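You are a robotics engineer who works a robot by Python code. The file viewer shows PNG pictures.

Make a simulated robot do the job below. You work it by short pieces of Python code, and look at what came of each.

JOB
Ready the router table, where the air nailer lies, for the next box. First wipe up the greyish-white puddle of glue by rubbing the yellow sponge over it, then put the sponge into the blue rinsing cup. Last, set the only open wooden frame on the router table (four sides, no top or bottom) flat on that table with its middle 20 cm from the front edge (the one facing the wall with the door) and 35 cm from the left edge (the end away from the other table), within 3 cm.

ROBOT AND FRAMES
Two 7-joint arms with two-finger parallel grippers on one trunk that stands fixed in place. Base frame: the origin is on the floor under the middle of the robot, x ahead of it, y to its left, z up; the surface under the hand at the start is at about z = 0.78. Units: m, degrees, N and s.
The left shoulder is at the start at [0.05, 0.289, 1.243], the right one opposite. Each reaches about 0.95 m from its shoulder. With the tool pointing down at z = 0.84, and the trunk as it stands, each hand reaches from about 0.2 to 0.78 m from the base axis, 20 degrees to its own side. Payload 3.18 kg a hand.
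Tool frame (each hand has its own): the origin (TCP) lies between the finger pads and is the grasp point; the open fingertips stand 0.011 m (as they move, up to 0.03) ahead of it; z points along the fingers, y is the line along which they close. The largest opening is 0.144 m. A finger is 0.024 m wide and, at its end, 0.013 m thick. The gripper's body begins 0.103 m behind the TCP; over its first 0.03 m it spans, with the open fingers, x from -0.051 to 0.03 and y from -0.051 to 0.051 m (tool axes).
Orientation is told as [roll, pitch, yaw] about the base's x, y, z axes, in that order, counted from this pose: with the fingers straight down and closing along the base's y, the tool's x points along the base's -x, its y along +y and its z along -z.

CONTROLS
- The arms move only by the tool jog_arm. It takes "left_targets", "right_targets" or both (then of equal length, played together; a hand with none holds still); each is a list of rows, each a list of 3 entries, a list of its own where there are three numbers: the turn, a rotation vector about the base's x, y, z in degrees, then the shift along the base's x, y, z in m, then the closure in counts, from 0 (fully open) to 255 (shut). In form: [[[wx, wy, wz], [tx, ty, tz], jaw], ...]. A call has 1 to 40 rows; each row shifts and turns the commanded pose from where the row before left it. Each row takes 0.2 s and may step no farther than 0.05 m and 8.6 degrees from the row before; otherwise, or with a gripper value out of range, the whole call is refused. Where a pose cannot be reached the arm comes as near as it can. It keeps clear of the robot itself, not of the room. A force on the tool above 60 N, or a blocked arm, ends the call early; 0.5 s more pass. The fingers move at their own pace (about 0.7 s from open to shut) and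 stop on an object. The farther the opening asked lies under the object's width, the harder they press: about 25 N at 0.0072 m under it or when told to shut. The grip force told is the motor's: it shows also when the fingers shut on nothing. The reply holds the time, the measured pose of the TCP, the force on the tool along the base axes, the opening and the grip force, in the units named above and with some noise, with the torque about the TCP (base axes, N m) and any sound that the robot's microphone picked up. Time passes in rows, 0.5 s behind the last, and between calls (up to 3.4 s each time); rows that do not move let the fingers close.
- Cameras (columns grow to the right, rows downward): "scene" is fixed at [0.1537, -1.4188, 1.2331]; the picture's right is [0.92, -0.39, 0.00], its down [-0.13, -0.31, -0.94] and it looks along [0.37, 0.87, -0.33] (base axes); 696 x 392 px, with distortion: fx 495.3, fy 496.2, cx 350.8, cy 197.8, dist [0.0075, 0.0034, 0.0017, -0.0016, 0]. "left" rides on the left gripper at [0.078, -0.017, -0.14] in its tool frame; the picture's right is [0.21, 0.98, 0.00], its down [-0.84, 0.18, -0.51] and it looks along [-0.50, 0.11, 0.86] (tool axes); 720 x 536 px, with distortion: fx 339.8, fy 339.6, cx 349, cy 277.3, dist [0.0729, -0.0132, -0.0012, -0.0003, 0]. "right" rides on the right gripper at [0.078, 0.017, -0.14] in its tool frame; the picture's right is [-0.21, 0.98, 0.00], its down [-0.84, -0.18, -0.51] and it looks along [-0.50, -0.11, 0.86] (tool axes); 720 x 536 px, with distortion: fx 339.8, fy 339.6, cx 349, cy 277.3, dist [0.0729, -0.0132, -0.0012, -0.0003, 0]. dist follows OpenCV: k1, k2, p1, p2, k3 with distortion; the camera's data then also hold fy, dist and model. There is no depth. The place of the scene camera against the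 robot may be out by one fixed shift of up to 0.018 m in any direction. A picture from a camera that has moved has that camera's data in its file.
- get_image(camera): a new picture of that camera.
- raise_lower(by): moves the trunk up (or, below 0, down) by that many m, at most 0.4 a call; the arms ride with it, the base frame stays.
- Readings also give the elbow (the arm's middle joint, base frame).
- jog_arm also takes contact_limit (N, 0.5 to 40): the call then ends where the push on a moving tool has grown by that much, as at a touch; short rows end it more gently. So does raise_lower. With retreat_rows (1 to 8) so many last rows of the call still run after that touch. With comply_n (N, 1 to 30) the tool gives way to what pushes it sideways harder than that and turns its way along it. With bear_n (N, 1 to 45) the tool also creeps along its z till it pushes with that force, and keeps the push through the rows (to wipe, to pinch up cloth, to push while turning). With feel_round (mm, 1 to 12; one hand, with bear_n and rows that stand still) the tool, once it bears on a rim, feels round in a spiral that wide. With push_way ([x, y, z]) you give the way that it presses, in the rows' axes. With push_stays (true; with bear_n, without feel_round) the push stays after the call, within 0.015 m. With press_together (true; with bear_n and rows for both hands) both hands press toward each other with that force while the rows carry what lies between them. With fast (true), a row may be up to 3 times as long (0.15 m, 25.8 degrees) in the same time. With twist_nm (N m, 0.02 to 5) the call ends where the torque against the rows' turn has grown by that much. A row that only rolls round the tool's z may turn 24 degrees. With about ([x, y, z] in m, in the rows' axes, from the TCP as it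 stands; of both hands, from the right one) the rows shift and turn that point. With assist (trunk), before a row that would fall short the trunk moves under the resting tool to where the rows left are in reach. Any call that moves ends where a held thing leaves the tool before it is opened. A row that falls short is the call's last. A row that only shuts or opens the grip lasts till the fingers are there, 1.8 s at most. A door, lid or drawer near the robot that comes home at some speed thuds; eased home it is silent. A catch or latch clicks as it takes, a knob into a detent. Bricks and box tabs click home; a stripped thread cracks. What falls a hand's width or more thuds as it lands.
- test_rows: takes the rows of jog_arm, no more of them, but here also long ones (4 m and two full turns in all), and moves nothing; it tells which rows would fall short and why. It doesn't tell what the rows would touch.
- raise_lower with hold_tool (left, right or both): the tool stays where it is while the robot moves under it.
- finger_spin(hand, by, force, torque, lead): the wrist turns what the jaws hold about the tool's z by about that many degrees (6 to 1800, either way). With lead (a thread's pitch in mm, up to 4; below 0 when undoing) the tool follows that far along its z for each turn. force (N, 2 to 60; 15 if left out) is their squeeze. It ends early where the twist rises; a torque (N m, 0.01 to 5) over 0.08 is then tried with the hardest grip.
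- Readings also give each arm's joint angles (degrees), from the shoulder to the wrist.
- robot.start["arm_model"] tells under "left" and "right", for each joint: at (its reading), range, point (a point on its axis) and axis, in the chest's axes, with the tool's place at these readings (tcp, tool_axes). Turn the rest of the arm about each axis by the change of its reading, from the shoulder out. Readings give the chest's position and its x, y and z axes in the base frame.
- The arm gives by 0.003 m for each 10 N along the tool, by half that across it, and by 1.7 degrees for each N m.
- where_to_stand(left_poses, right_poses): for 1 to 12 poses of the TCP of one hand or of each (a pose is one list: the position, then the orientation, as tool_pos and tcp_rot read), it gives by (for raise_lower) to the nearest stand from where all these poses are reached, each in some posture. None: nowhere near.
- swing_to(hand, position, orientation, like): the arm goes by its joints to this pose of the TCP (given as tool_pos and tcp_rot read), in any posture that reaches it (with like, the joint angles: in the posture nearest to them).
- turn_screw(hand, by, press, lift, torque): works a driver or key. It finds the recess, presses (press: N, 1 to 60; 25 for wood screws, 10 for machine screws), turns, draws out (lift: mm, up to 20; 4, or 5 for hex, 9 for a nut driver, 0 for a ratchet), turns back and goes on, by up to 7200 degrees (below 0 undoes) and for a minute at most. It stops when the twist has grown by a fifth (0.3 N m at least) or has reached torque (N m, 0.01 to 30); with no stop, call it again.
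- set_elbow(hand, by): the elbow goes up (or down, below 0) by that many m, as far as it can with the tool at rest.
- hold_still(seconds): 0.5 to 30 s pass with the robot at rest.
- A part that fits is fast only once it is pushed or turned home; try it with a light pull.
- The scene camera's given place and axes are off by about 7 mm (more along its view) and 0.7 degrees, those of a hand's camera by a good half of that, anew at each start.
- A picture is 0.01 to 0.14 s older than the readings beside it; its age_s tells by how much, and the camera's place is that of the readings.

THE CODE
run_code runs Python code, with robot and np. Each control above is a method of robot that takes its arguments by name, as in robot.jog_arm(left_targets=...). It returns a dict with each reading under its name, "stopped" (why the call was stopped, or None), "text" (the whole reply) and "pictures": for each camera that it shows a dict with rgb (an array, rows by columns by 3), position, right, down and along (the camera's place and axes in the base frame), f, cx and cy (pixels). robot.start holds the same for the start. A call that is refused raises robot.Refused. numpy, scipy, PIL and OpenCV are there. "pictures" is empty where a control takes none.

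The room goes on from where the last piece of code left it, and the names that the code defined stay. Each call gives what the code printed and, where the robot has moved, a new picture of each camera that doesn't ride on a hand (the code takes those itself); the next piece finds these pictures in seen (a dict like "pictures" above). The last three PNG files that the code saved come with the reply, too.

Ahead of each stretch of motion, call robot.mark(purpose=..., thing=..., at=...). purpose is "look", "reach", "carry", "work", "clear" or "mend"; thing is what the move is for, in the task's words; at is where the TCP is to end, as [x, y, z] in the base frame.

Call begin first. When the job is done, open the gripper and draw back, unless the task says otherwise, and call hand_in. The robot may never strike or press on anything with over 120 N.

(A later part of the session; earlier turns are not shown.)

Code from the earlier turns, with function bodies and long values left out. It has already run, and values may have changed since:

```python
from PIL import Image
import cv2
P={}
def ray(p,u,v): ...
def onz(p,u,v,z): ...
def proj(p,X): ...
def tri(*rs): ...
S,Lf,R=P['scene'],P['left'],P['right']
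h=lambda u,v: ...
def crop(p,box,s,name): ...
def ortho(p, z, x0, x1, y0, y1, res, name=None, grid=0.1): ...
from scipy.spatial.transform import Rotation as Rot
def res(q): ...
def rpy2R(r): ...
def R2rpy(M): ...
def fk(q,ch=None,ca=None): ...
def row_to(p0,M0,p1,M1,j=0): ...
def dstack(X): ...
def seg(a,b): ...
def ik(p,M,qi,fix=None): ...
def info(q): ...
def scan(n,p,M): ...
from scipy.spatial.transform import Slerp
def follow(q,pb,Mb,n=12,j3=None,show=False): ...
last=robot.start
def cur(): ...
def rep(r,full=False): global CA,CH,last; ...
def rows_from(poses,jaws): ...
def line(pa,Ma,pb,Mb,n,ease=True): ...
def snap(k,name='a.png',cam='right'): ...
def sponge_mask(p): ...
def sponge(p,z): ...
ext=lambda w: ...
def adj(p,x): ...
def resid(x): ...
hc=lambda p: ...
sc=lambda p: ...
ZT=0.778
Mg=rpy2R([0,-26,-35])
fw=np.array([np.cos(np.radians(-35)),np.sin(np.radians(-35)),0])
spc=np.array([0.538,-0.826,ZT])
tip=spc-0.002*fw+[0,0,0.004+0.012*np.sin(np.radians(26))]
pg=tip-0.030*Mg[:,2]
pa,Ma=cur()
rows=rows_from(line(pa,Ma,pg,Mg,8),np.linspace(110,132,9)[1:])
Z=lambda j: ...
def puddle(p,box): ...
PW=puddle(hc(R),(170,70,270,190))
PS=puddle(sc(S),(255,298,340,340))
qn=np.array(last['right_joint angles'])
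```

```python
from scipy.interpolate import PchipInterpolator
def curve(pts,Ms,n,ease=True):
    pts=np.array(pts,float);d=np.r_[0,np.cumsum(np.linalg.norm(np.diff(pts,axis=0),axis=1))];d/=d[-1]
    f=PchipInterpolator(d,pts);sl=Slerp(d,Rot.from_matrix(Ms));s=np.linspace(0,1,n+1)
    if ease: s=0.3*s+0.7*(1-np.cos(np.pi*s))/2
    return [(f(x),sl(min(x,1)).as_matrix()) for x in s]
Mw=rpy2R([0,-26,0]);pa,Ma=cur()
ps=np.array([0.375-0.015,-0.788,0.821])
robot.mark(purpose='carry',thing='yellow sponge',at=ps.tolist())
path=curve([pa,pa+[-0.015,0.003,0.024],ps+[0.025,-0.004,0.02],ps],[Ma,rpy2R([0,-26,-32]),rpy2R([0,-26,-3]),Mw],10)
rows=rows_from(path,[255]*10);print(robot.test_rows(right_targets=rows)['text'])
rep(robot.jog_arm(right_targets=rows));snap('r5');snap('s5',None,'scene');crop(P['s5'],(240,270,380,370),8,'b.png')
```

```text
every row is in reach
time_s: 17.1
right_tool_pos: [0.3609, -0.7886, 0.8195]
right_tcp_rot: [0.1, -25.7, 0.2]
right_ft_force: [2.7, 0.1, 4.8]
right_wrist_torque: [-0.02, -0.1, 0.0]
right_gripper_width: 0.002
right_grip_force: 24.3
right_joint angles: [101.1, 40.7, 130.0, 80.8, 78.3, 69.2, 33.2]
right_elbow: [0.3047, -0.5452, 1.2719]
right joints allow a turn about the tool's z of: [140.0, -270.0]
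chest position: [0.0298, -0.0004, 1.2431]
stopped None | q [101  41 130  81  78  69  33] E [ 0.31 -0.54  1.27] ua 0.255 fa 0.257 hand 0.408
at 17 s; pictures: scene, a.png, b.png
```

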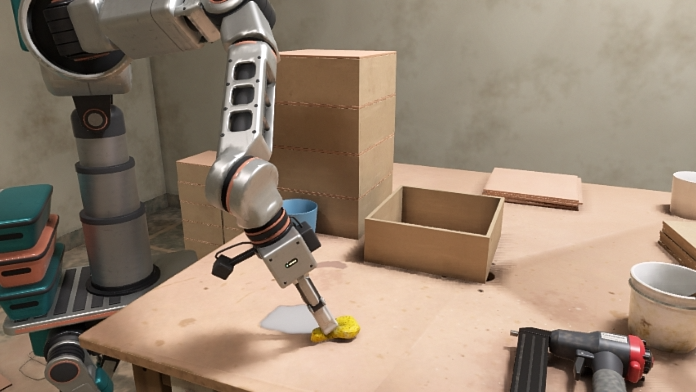

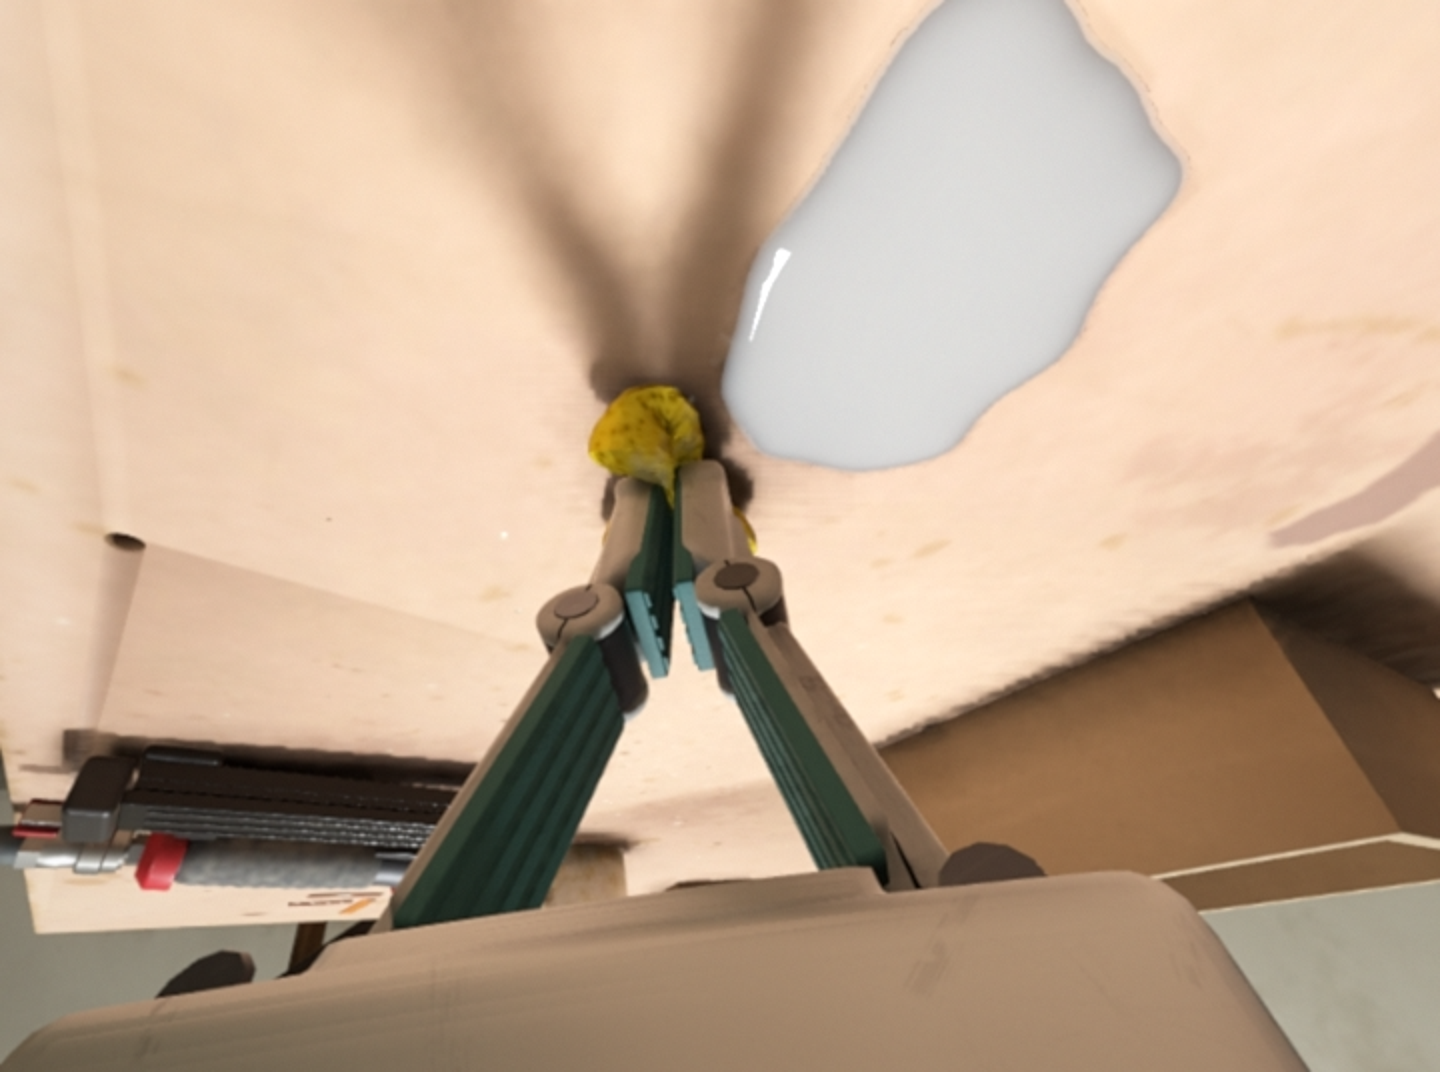

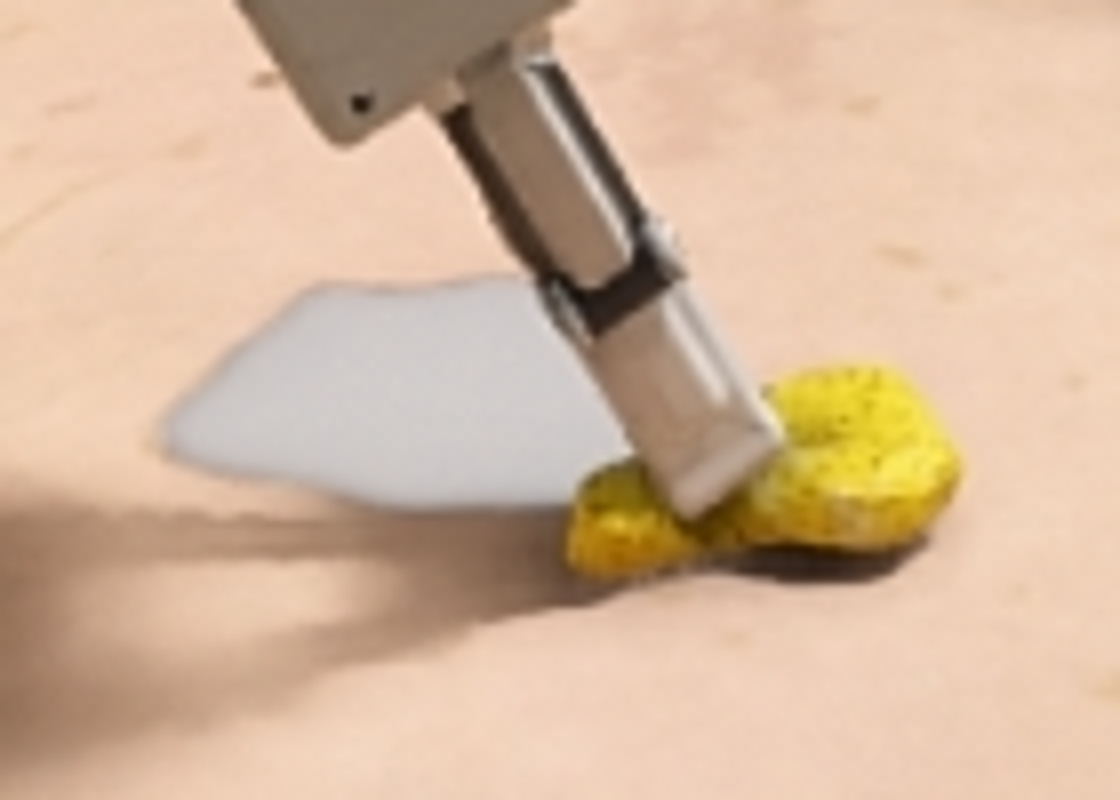

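```python
from scipy.ndimage import gaussian_filter1d
def wipe_rows(wps,step=0.013):
    pa,_=cur();W=np.array([pa[:2]]+wps,float);d=np.r_[0,np.cumsum(np.linalg.norm(np.diff(W,axis=0),axis=1))]
    s=np.arange(-0.015,d[-1]+0.015,0.001);Q=np.stack([gaussian_filter1d(np.interp(s,d,W[:,i]),5,mode='nearest') for i in (0,1)],1)
    n=int(np.ceil(len(s)*0.001/step));Q=Q[np.round(np.linspace(0,len(s)-1,n+1)).astype(int)]
    return [[[0,0,0],[float(a),float(b),0],255] for a,b in np.diff(Q,axis=0)]
rows=wipe_rows([[0.361,-0.662],[0.337,-0.662],[0.337,-0.785]]);print(len(rows))
robot.mark(purpose='work',thing='puddle of glue',at=[0.337,-0.785,0.819])
rep(robot.jog_arm(right_targets=rows,bear_n=5,push_way=[0,0,-1]));snap('r6');snap('s6',None,'scene');crop(P['s6'],(240,270,380,370),8,'b.png')
```

```text
24
time_s: 22.2
right_tool_pos: [0.3366, -0.7822, 0.8199]
right_tcp_rot: [0.6, -25.5, 0.2]
right_ft_force: [1.0, 2.3, 5.1]
right_wrist_torque: [0.19, -0.04, 0.04]
right_gripper_width: 0.0021
right_grip_force: 25.2
right_joint angles: [100.5, 40.9, 128.2, 84.0, 79.0, 72.8, 28.7]
right_elbow: [0.3085, -0.5465, 1.2692]
right joints allow a turn about the tool's z of: [140.0, -260.0]
chest position: [0.0297, 0.0, 1.243]
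stopped None | q [100  41 128  84  79  73  29] E [ 0.31 -0.55  1.27] ua 0.255 fa 0.258 hand 0.420
at 22 s; pictures: scene, a.png, b.png
```

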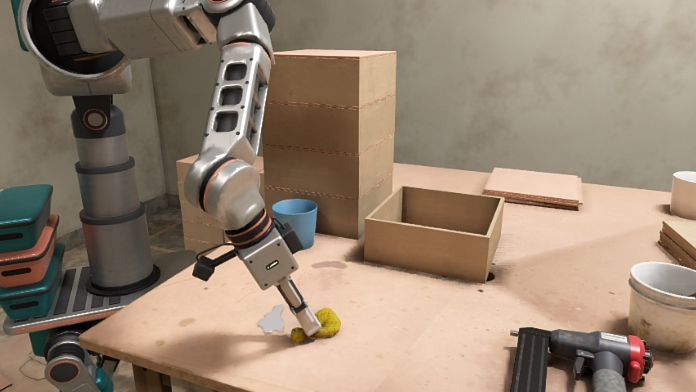

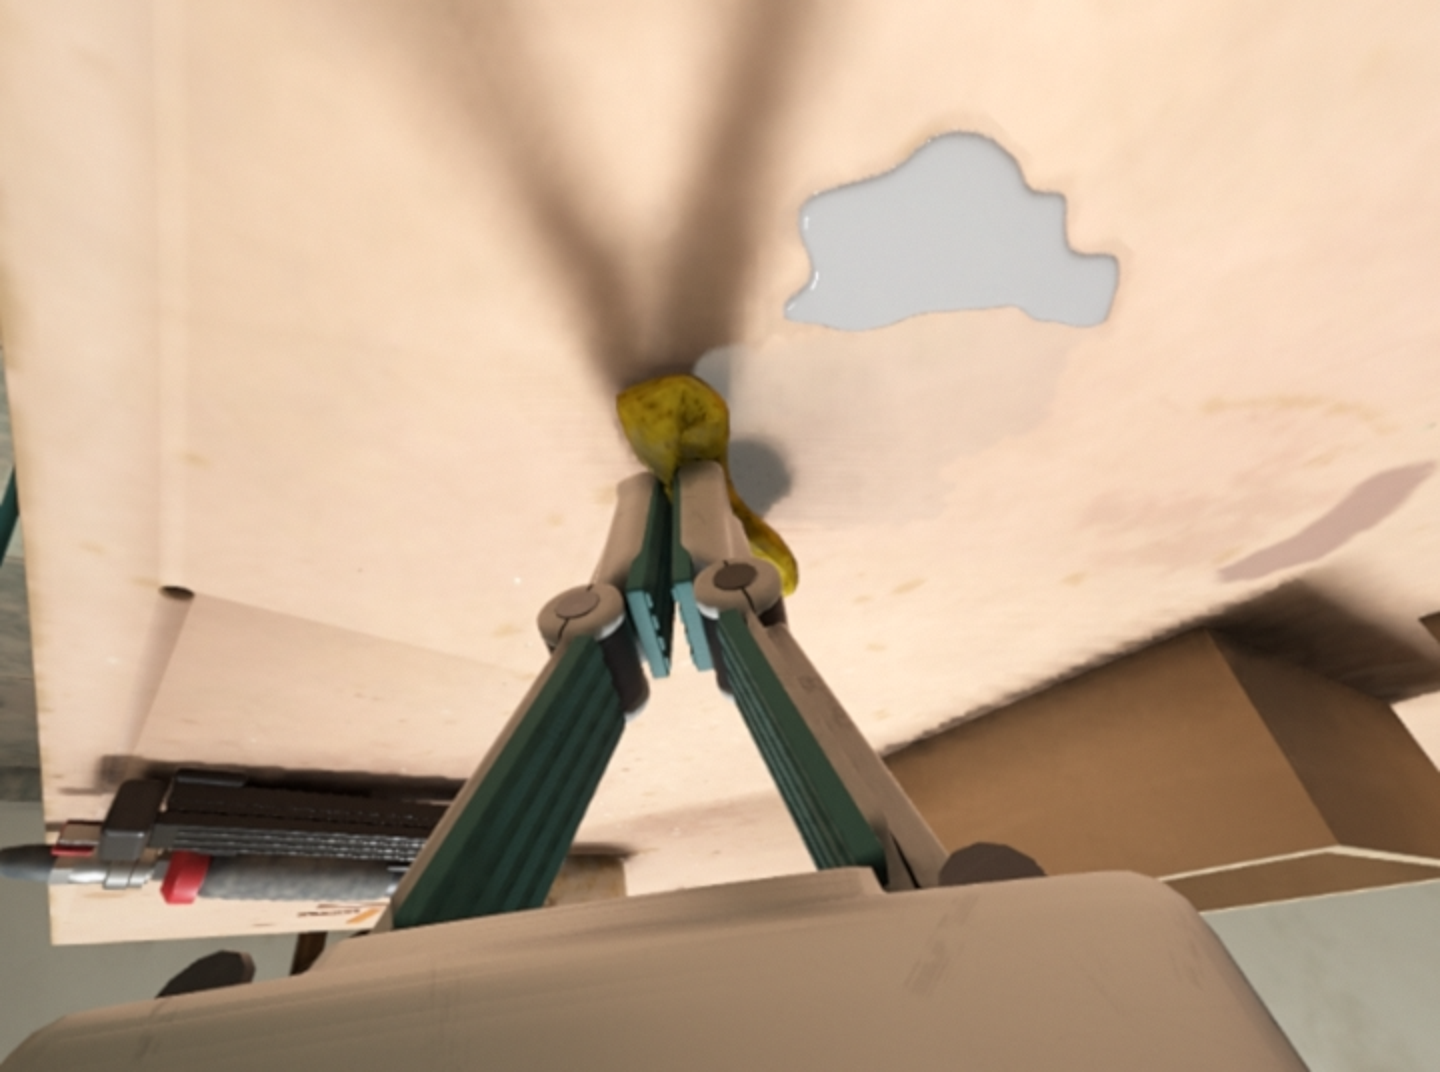

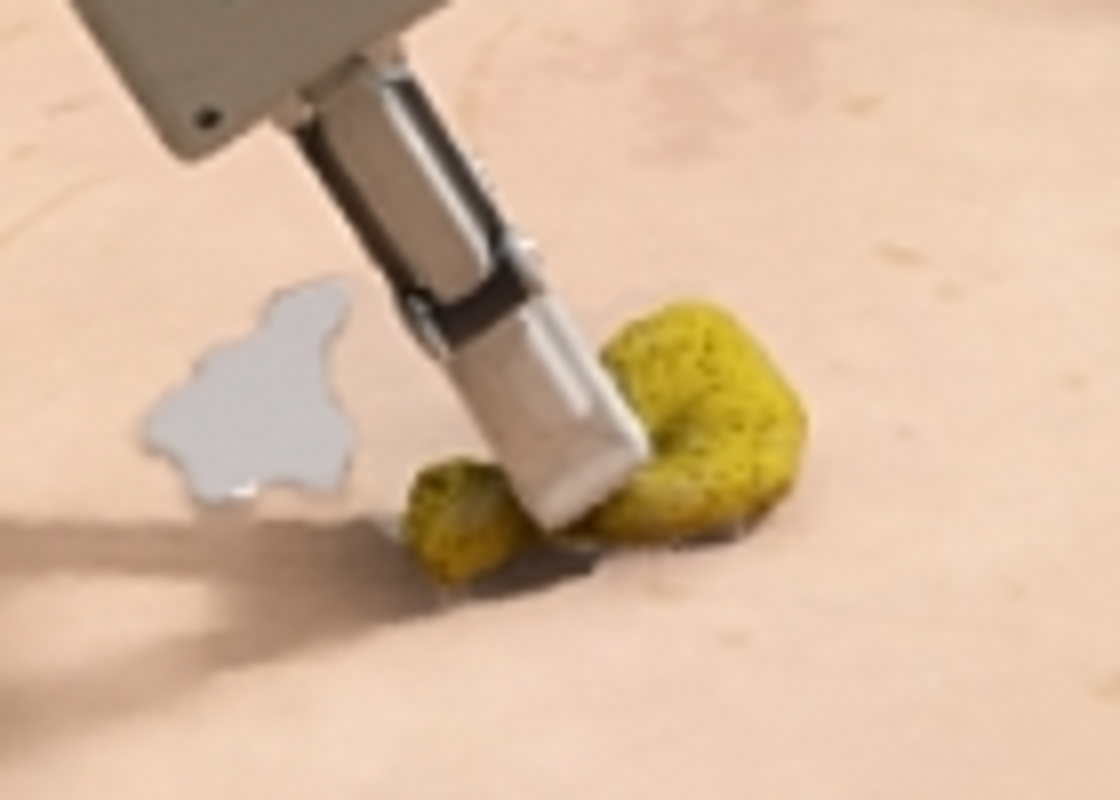

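```python
Image.fromarray(np.hstack([ortho(hc(P[k]),ZT,0.22,0.46,-0.84,-0.60,0.00035,grid=0.02) for k in ('r5','r6')])).save('a.png')
```

```text
at 22 s; pictures: a.png
```

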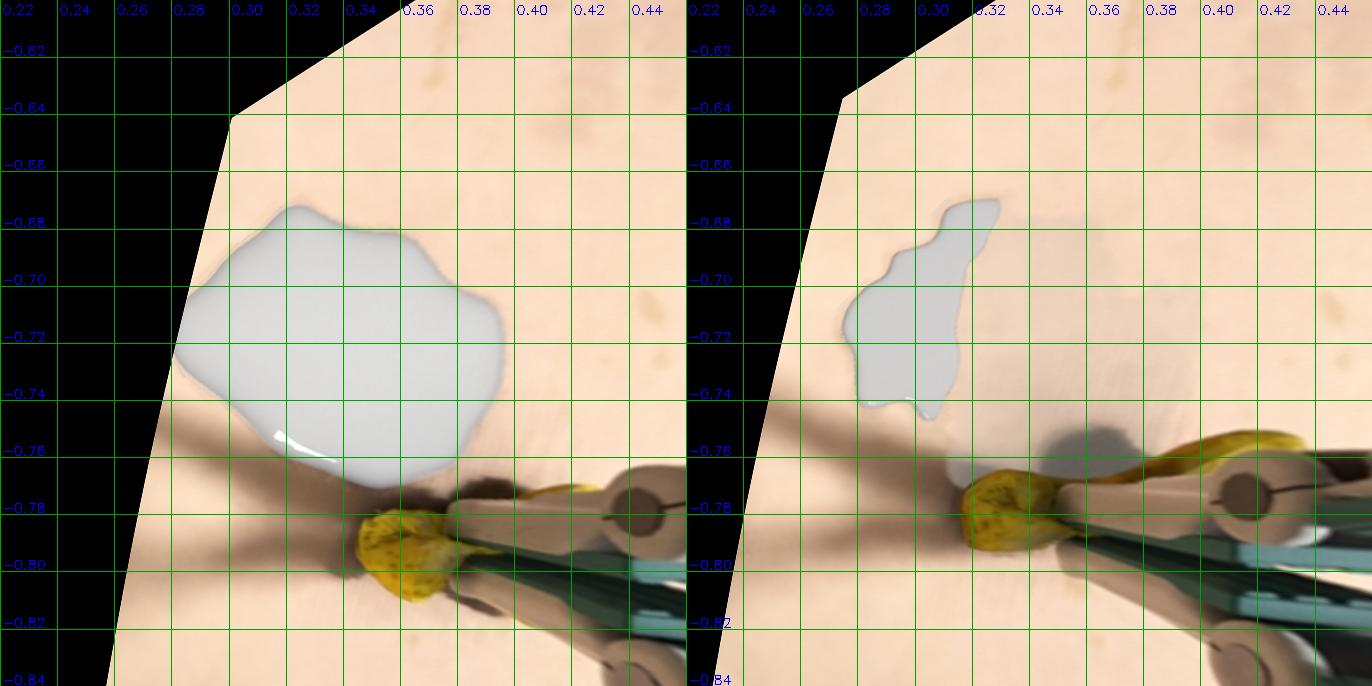

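```python
rows=wipe_rows([[0.283,-0.772],[0.281,-0.70],[0.292,-0.645]],step=0.009);print(len(rows))
robot.mark(purpose='work',thing='puddle of glue',at=[0.292,-0.645,0.819])
rep(robot.jog_arm(right_targets=rows,bear_n=5,push_way=[0,0,-1]));snap('r7');snap('s7',None,'scene');crop(P['s7'],(220,260,360,360),8,'b.png')
ortho(hc(P['r7']),ZT,0.22,0.46,-0.84,-0.60,0.00035,'c.png',grid=0.02);
```

```text
24
time_s: 27.4
right_tool_pos: [0.2898, -0.649, 0.8205]
right_tcp_rot: [-0.2, -25.6, 0.3]
right_ft_force: [0.2, -3.0, 4.5]
right_wrist_torque: [-0.15, 0.01, 0.0]
right_gripper_width: 0.0018
right_grip_force: 24.7
right_joint angles: [107.4, 32.6, 130.4, 114.9, 93.7, 72.5, 3.4]
right_elbow: [0.3397, -0.5059, 1.3109]
right joints allow a turn about the tool's z of: [170.0, -170.0]
chest position: [0.0297, -0.0006, 1.2431]
stopped None | q [107  33 130 115  94  72   3] E [ 0.34 -0.51  1.31] ua 0.235 fa 0.235 hand 0.355
at 29 s; pictures: scene, a.png, b.png, c.png
```

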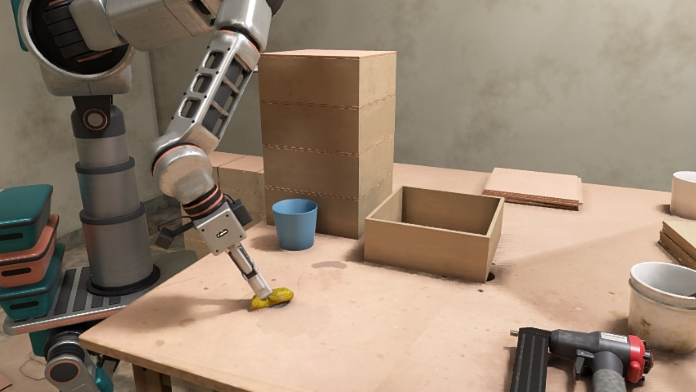

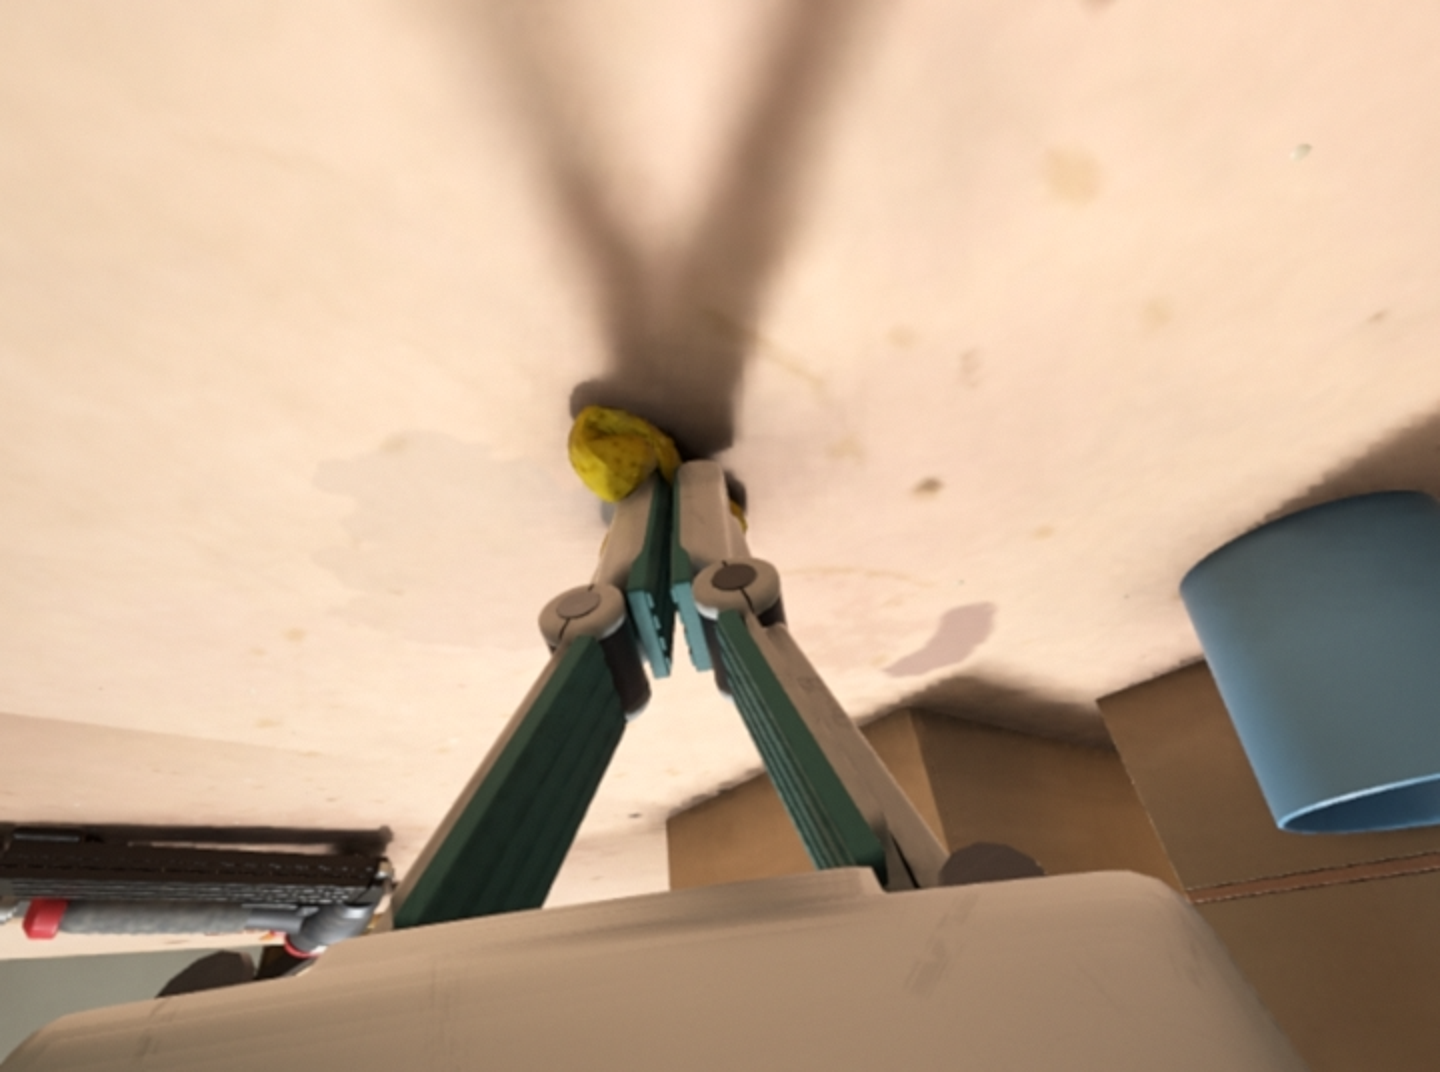

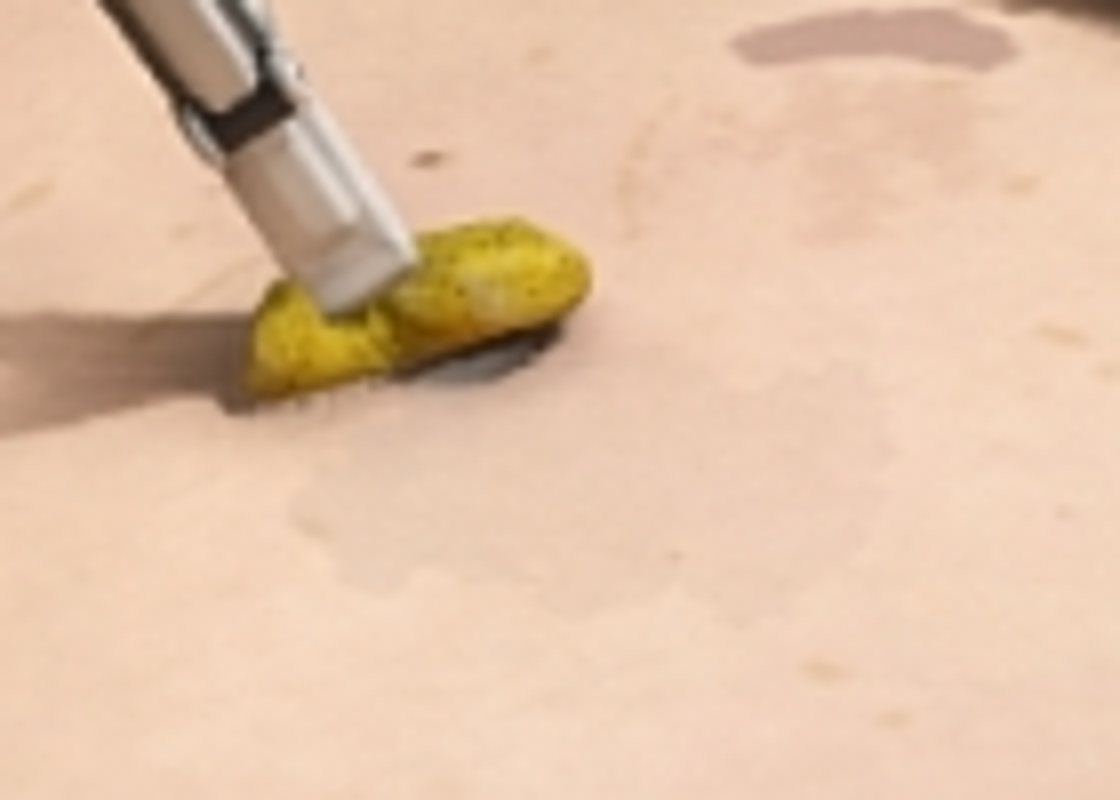

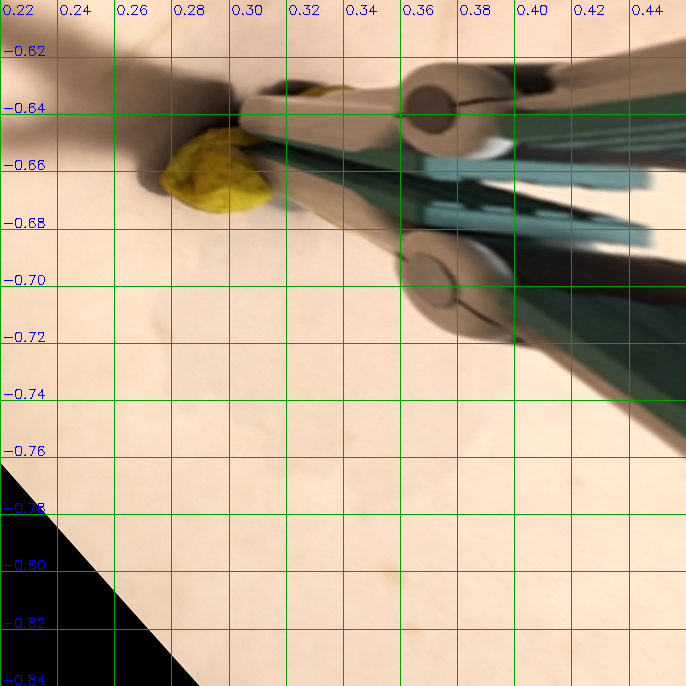

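```python
rows=wipe_rows([[0.288,-0.735],[0.296,-0.784],[0.348,-0.784],[0.352,-0.72],[0.342,-0.645]],step=0.0095);print(len(rows))
robot.mark(purpose='work',thing='puddle of glue',at=[0.342,-0.645,0.82])
rep(robot.jog_arm(right_targets=rows,bear_n=5,push_way=[0,0,-1]));snap('r8');snap('s8',None,'scene');crop(P['s8'],(220,260,360,360),8,'b.png')
```

```text
38
time_s: 36.5
right_tool_pos: [0.3451, -0.6438, 0.8184]
right_tcp_rot: [0.0, -25.7, 0.1]
right_ft_force: [0.5, -3.1, 5.2]
right_wrist_torque: [-0.04, -0.02, 0.01]
right_gripper_width: 0.0007
right_grip_force: 24.6
right_joint angles: [103.8, 25.0, 131.5, 111.2, 95.7, 72.6, 12.8]
right_elbow: [0.3661, -0.4644, 1.2967]
right joints allow a turn about the tool's z of: [160.0, -180.0]
chest position: [0.0297, -0.0005, 1.2431]
stopped None | q [104  25 132 111  96  73  13] E [ 0.37 -0.46  1.3 ] ua 0.188 fa 0.188 hand 0.315
at 37 s; pictures: scene, a.png, b.png
```

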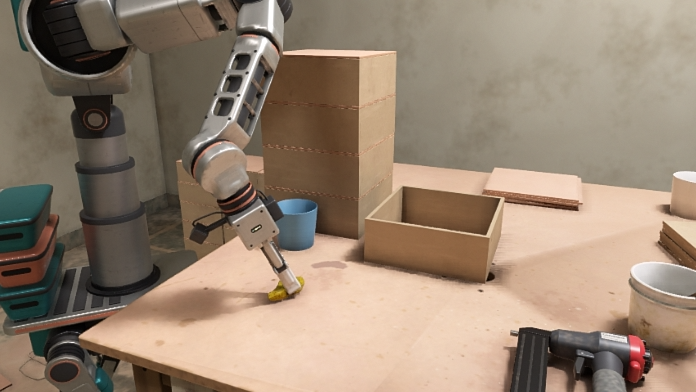

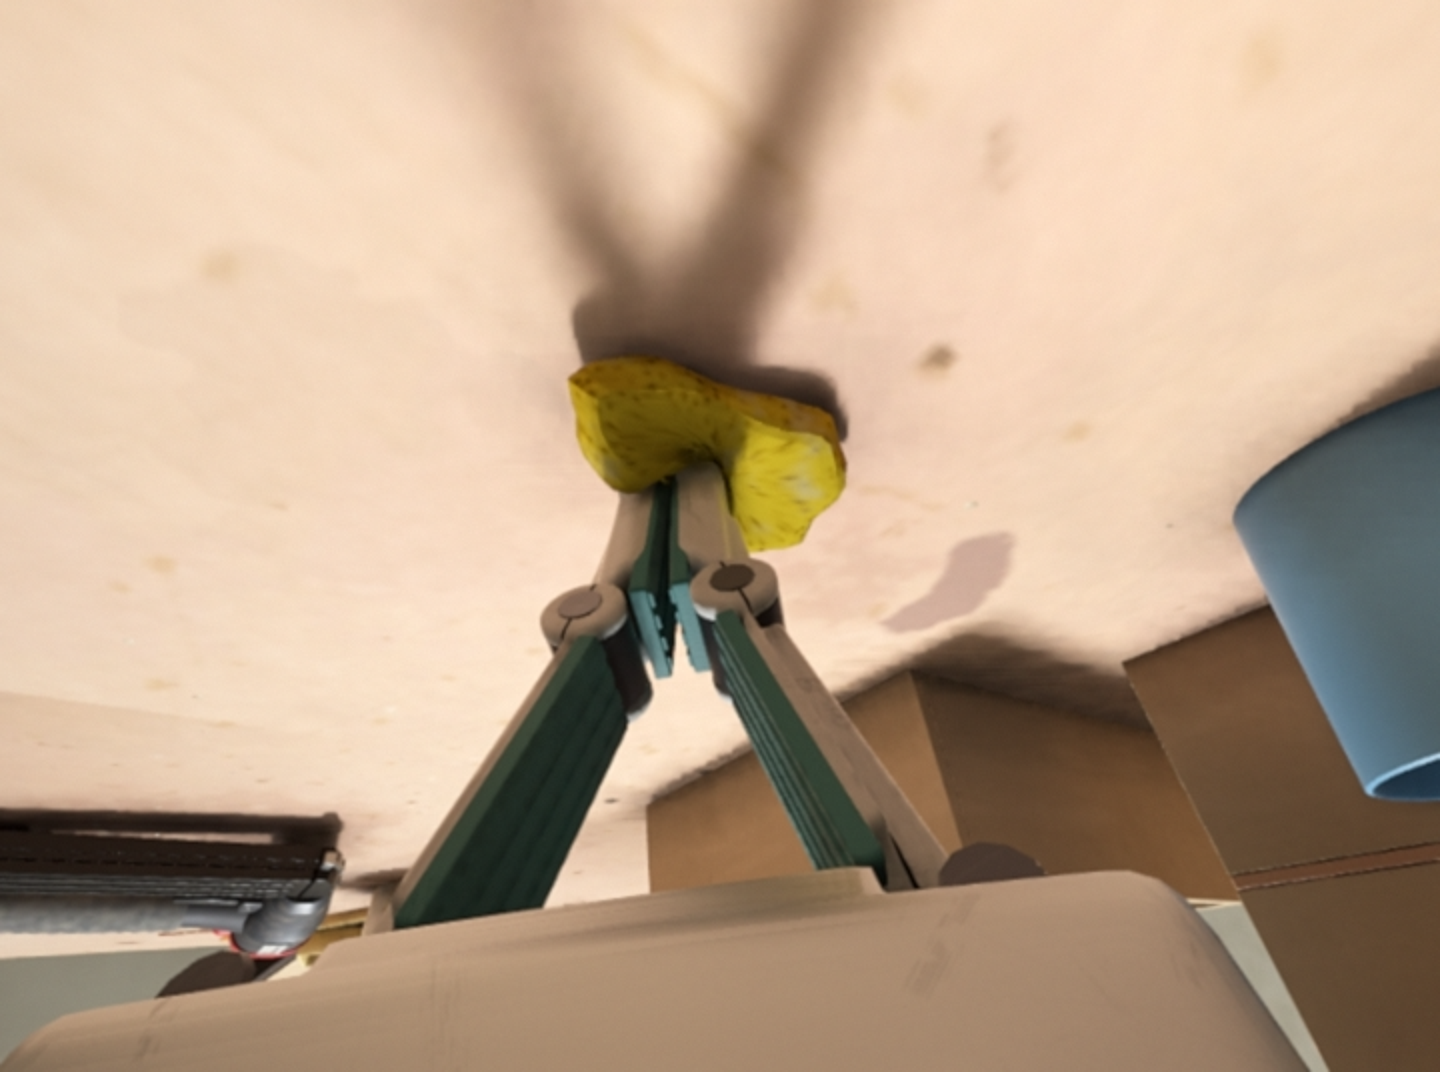

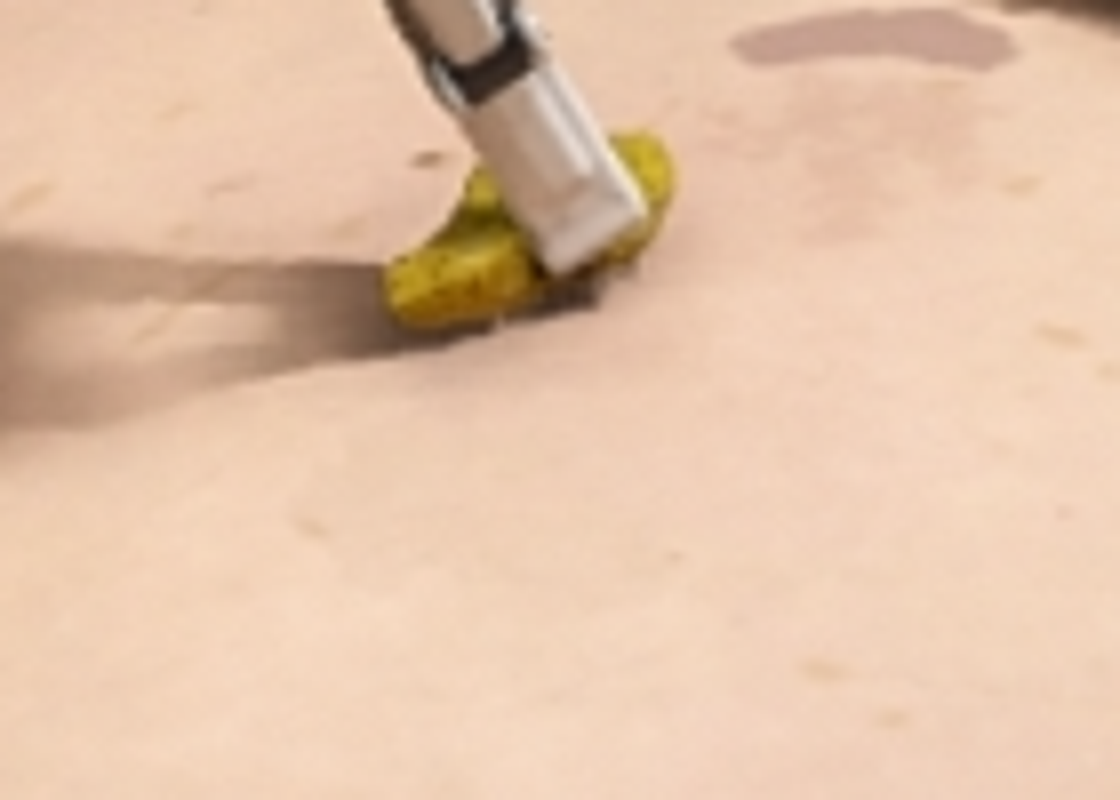

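```python
def enh(p):
    im=cv2.GaussianBlur(ortho(p,ZT,0.22,0.46,-0.84,-0.60,0.0005,grid=0).astype('f'),(0,0),2.5)+1
    g=im[...,2]/im[...,0];m=np.median(g);g=np.clip((g-m)*1600+100,0,255).astype('u1');return g
Image.fromarray(np.vstack([np.hstack([enh(hc(P[k])) for k in ('r6','r7','r8')]),np.hstack([enh(sc(P[k])) for k in ('scene','s7','s8')])])).save('a.png')
for k in ('scene','s7','s8'):
    print(k,[P[k]['rgb'][v-2:v+3,u-4:u+5].reshape(-1,3).mean(0).round(1) for u,v in [(275,322),(295,322),(318,320),(245,325),(345,322),(295,345)]])
```

```text
scene [array([207.1, 200.8, 199.5]), array([210. , 204.4, 203.3]), array([210.4, 204.6, 203.7]), array([244.3, 212.5, 186.7]), array([244.4, 215.5, 192. ]), array([241.9, 212.3, 189.3])]
s7 [array([234.8, 204.8, 180.8]), array([235.9, 204.2, 180.7]), array([238.6, 205.7, 183.7]), array([243.8, 212.3, 186.1]), array([244.3, 214.7, 191.6]), array([241.4, 211.9, 188.5])]
s8 [array([238.8, 207. , 181.9]), array([239.8, 207.8, 183.9]), array([241.5, 209.6, 187.2]), array([243.4, 212.1, 186.4]), array([244.2, 215.6, 191.6]), array([241.6, 211.9, 188.6])]
at 37 s; pictures: a.png
```

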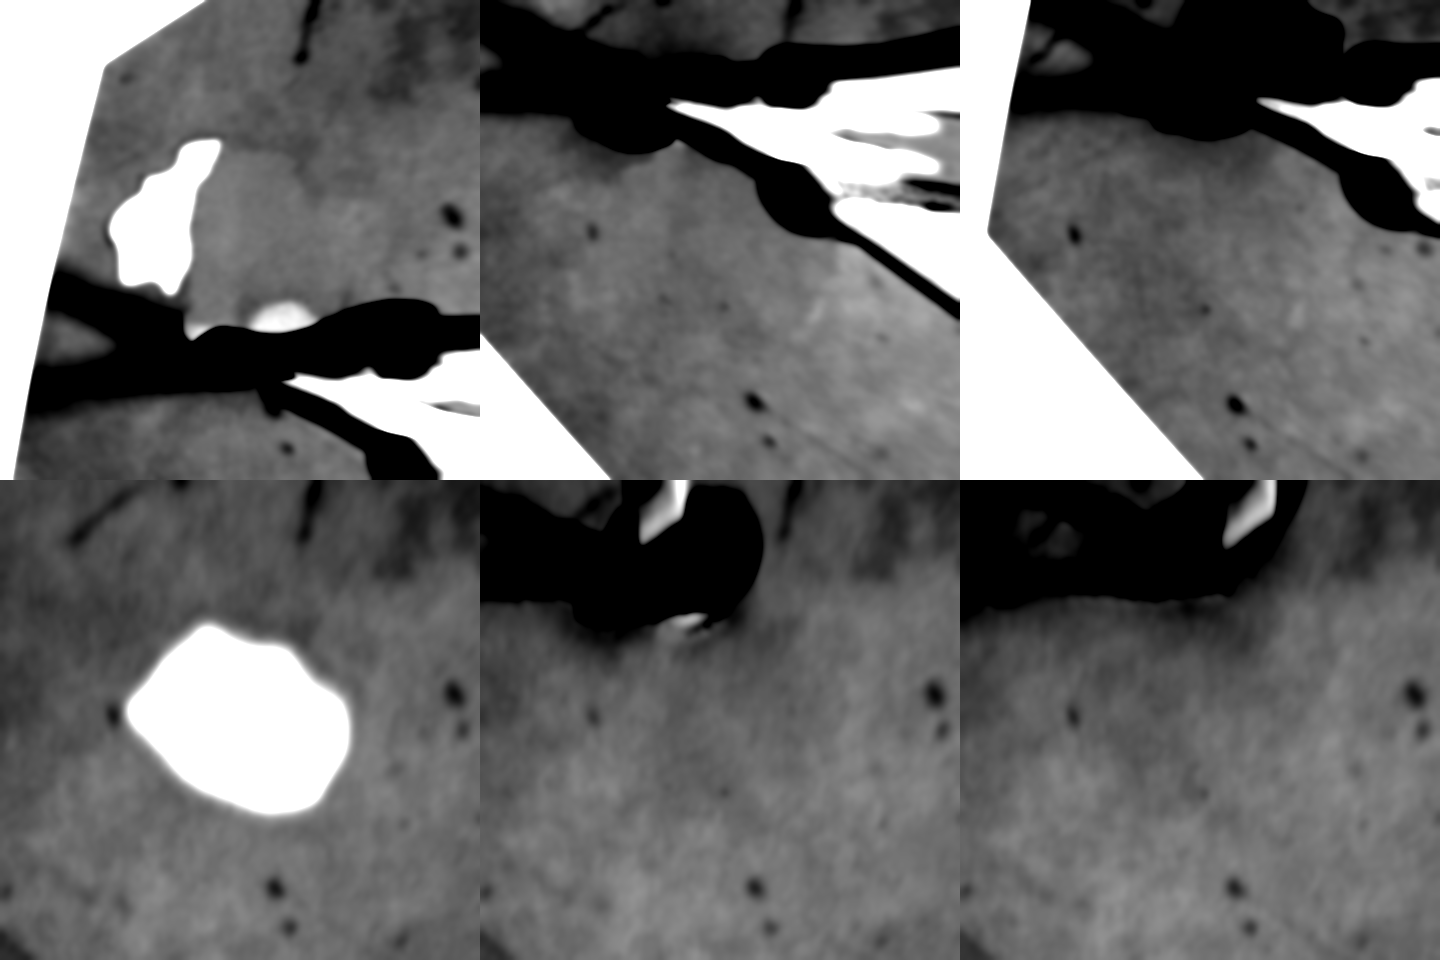

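```python
pa,Ma=cur();pb=np.array([0.338,-0.645,0.86]);Mb=rpy2R([0,-8,40])
robot.mark(purpose='mend',thing='yellow sponge',at=pb.tolist())
rep(robot.jog_arm(right_targets=[[[0,0,0],[0,-0.001,0.004],255],[[0,0,0],[0,0,0.001],225],Z(215)]))
pa,Ma=cur()
path=curve([pa,pa+[-0.003,0,0.02],pb],[Ma,rpy2R([0,-23,2]),Mb],14,ease=False)
path=[path[i] for i in (0,2,4,6,7,8,9,10,11,12,13,14)]
rows=rows_from(path,[215,215,210,200,180,160,145,135,132,132,132]);print(robot.test_rows(right_targets=rows)['text'])
rep(robot.jog_arm(right_targets=rows));snap('r9');snap('s9',None,'scene');crop(P['s9'],(220,240,360,340),8,'b.png')
```

```text
time_s: 37.6
right_tool_pos: [0.3431, -0.645, 0.8217]
right_tcp_rot: [0.0, -25.7, 0.2]
right_ft_force: [0.3, -2.2, 2.6]
right_wrist_torque: [-0.03, -0.02, -0.02]
right_gripper_width: 0.0229
right_grip_force: 0.1
right_joint angles: [104.3, 24.9, 131.0, 111.5, 95.2, 72.8, 12.8]
right_elbow: [0.3667, -0.4638, 1.2992]
right joints allow a turn about the tool's z of: [160.0, -180.0]
chest position: [0.0298, -0.0007, 1.243]
stopped None | q [104  25 131 112  95  73  13] E [ 0.37 -0.46  1.3 ] ua 0.190 fa 0.190 hand 0.316
every row is in reach
time_s: 40.3
right_tool_pos: [0.3373, -0.644, 0.8605]
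right_tcp_rot: [0.1, -7.9, 40.0]
right_ft_force: [1.0, 0.8, -0.3]
right_wrist_torque: [-0.01, -0.02, 0.01]
right_gripper_width: 0.0676
right_grip_force: 0.1
right_joint angles: [105.3, 15.7, 123.0, 104.4, 68.0, 68.4, 5.9]
right_elbow: [0.3853, -0.4094, 1.318]
right joints allow a turn about the tool's z of: [180.0, -290.0]
chest position: [0.0295, 0.0008, 1.2431]
stopped None | q [105  16 123 104  68  68   6] E [ 0.39 -0.41  1.32] ua 0.168 fa 0.166 hand 0.302
at 40 s; pictures: scene, a.png, b.png
```

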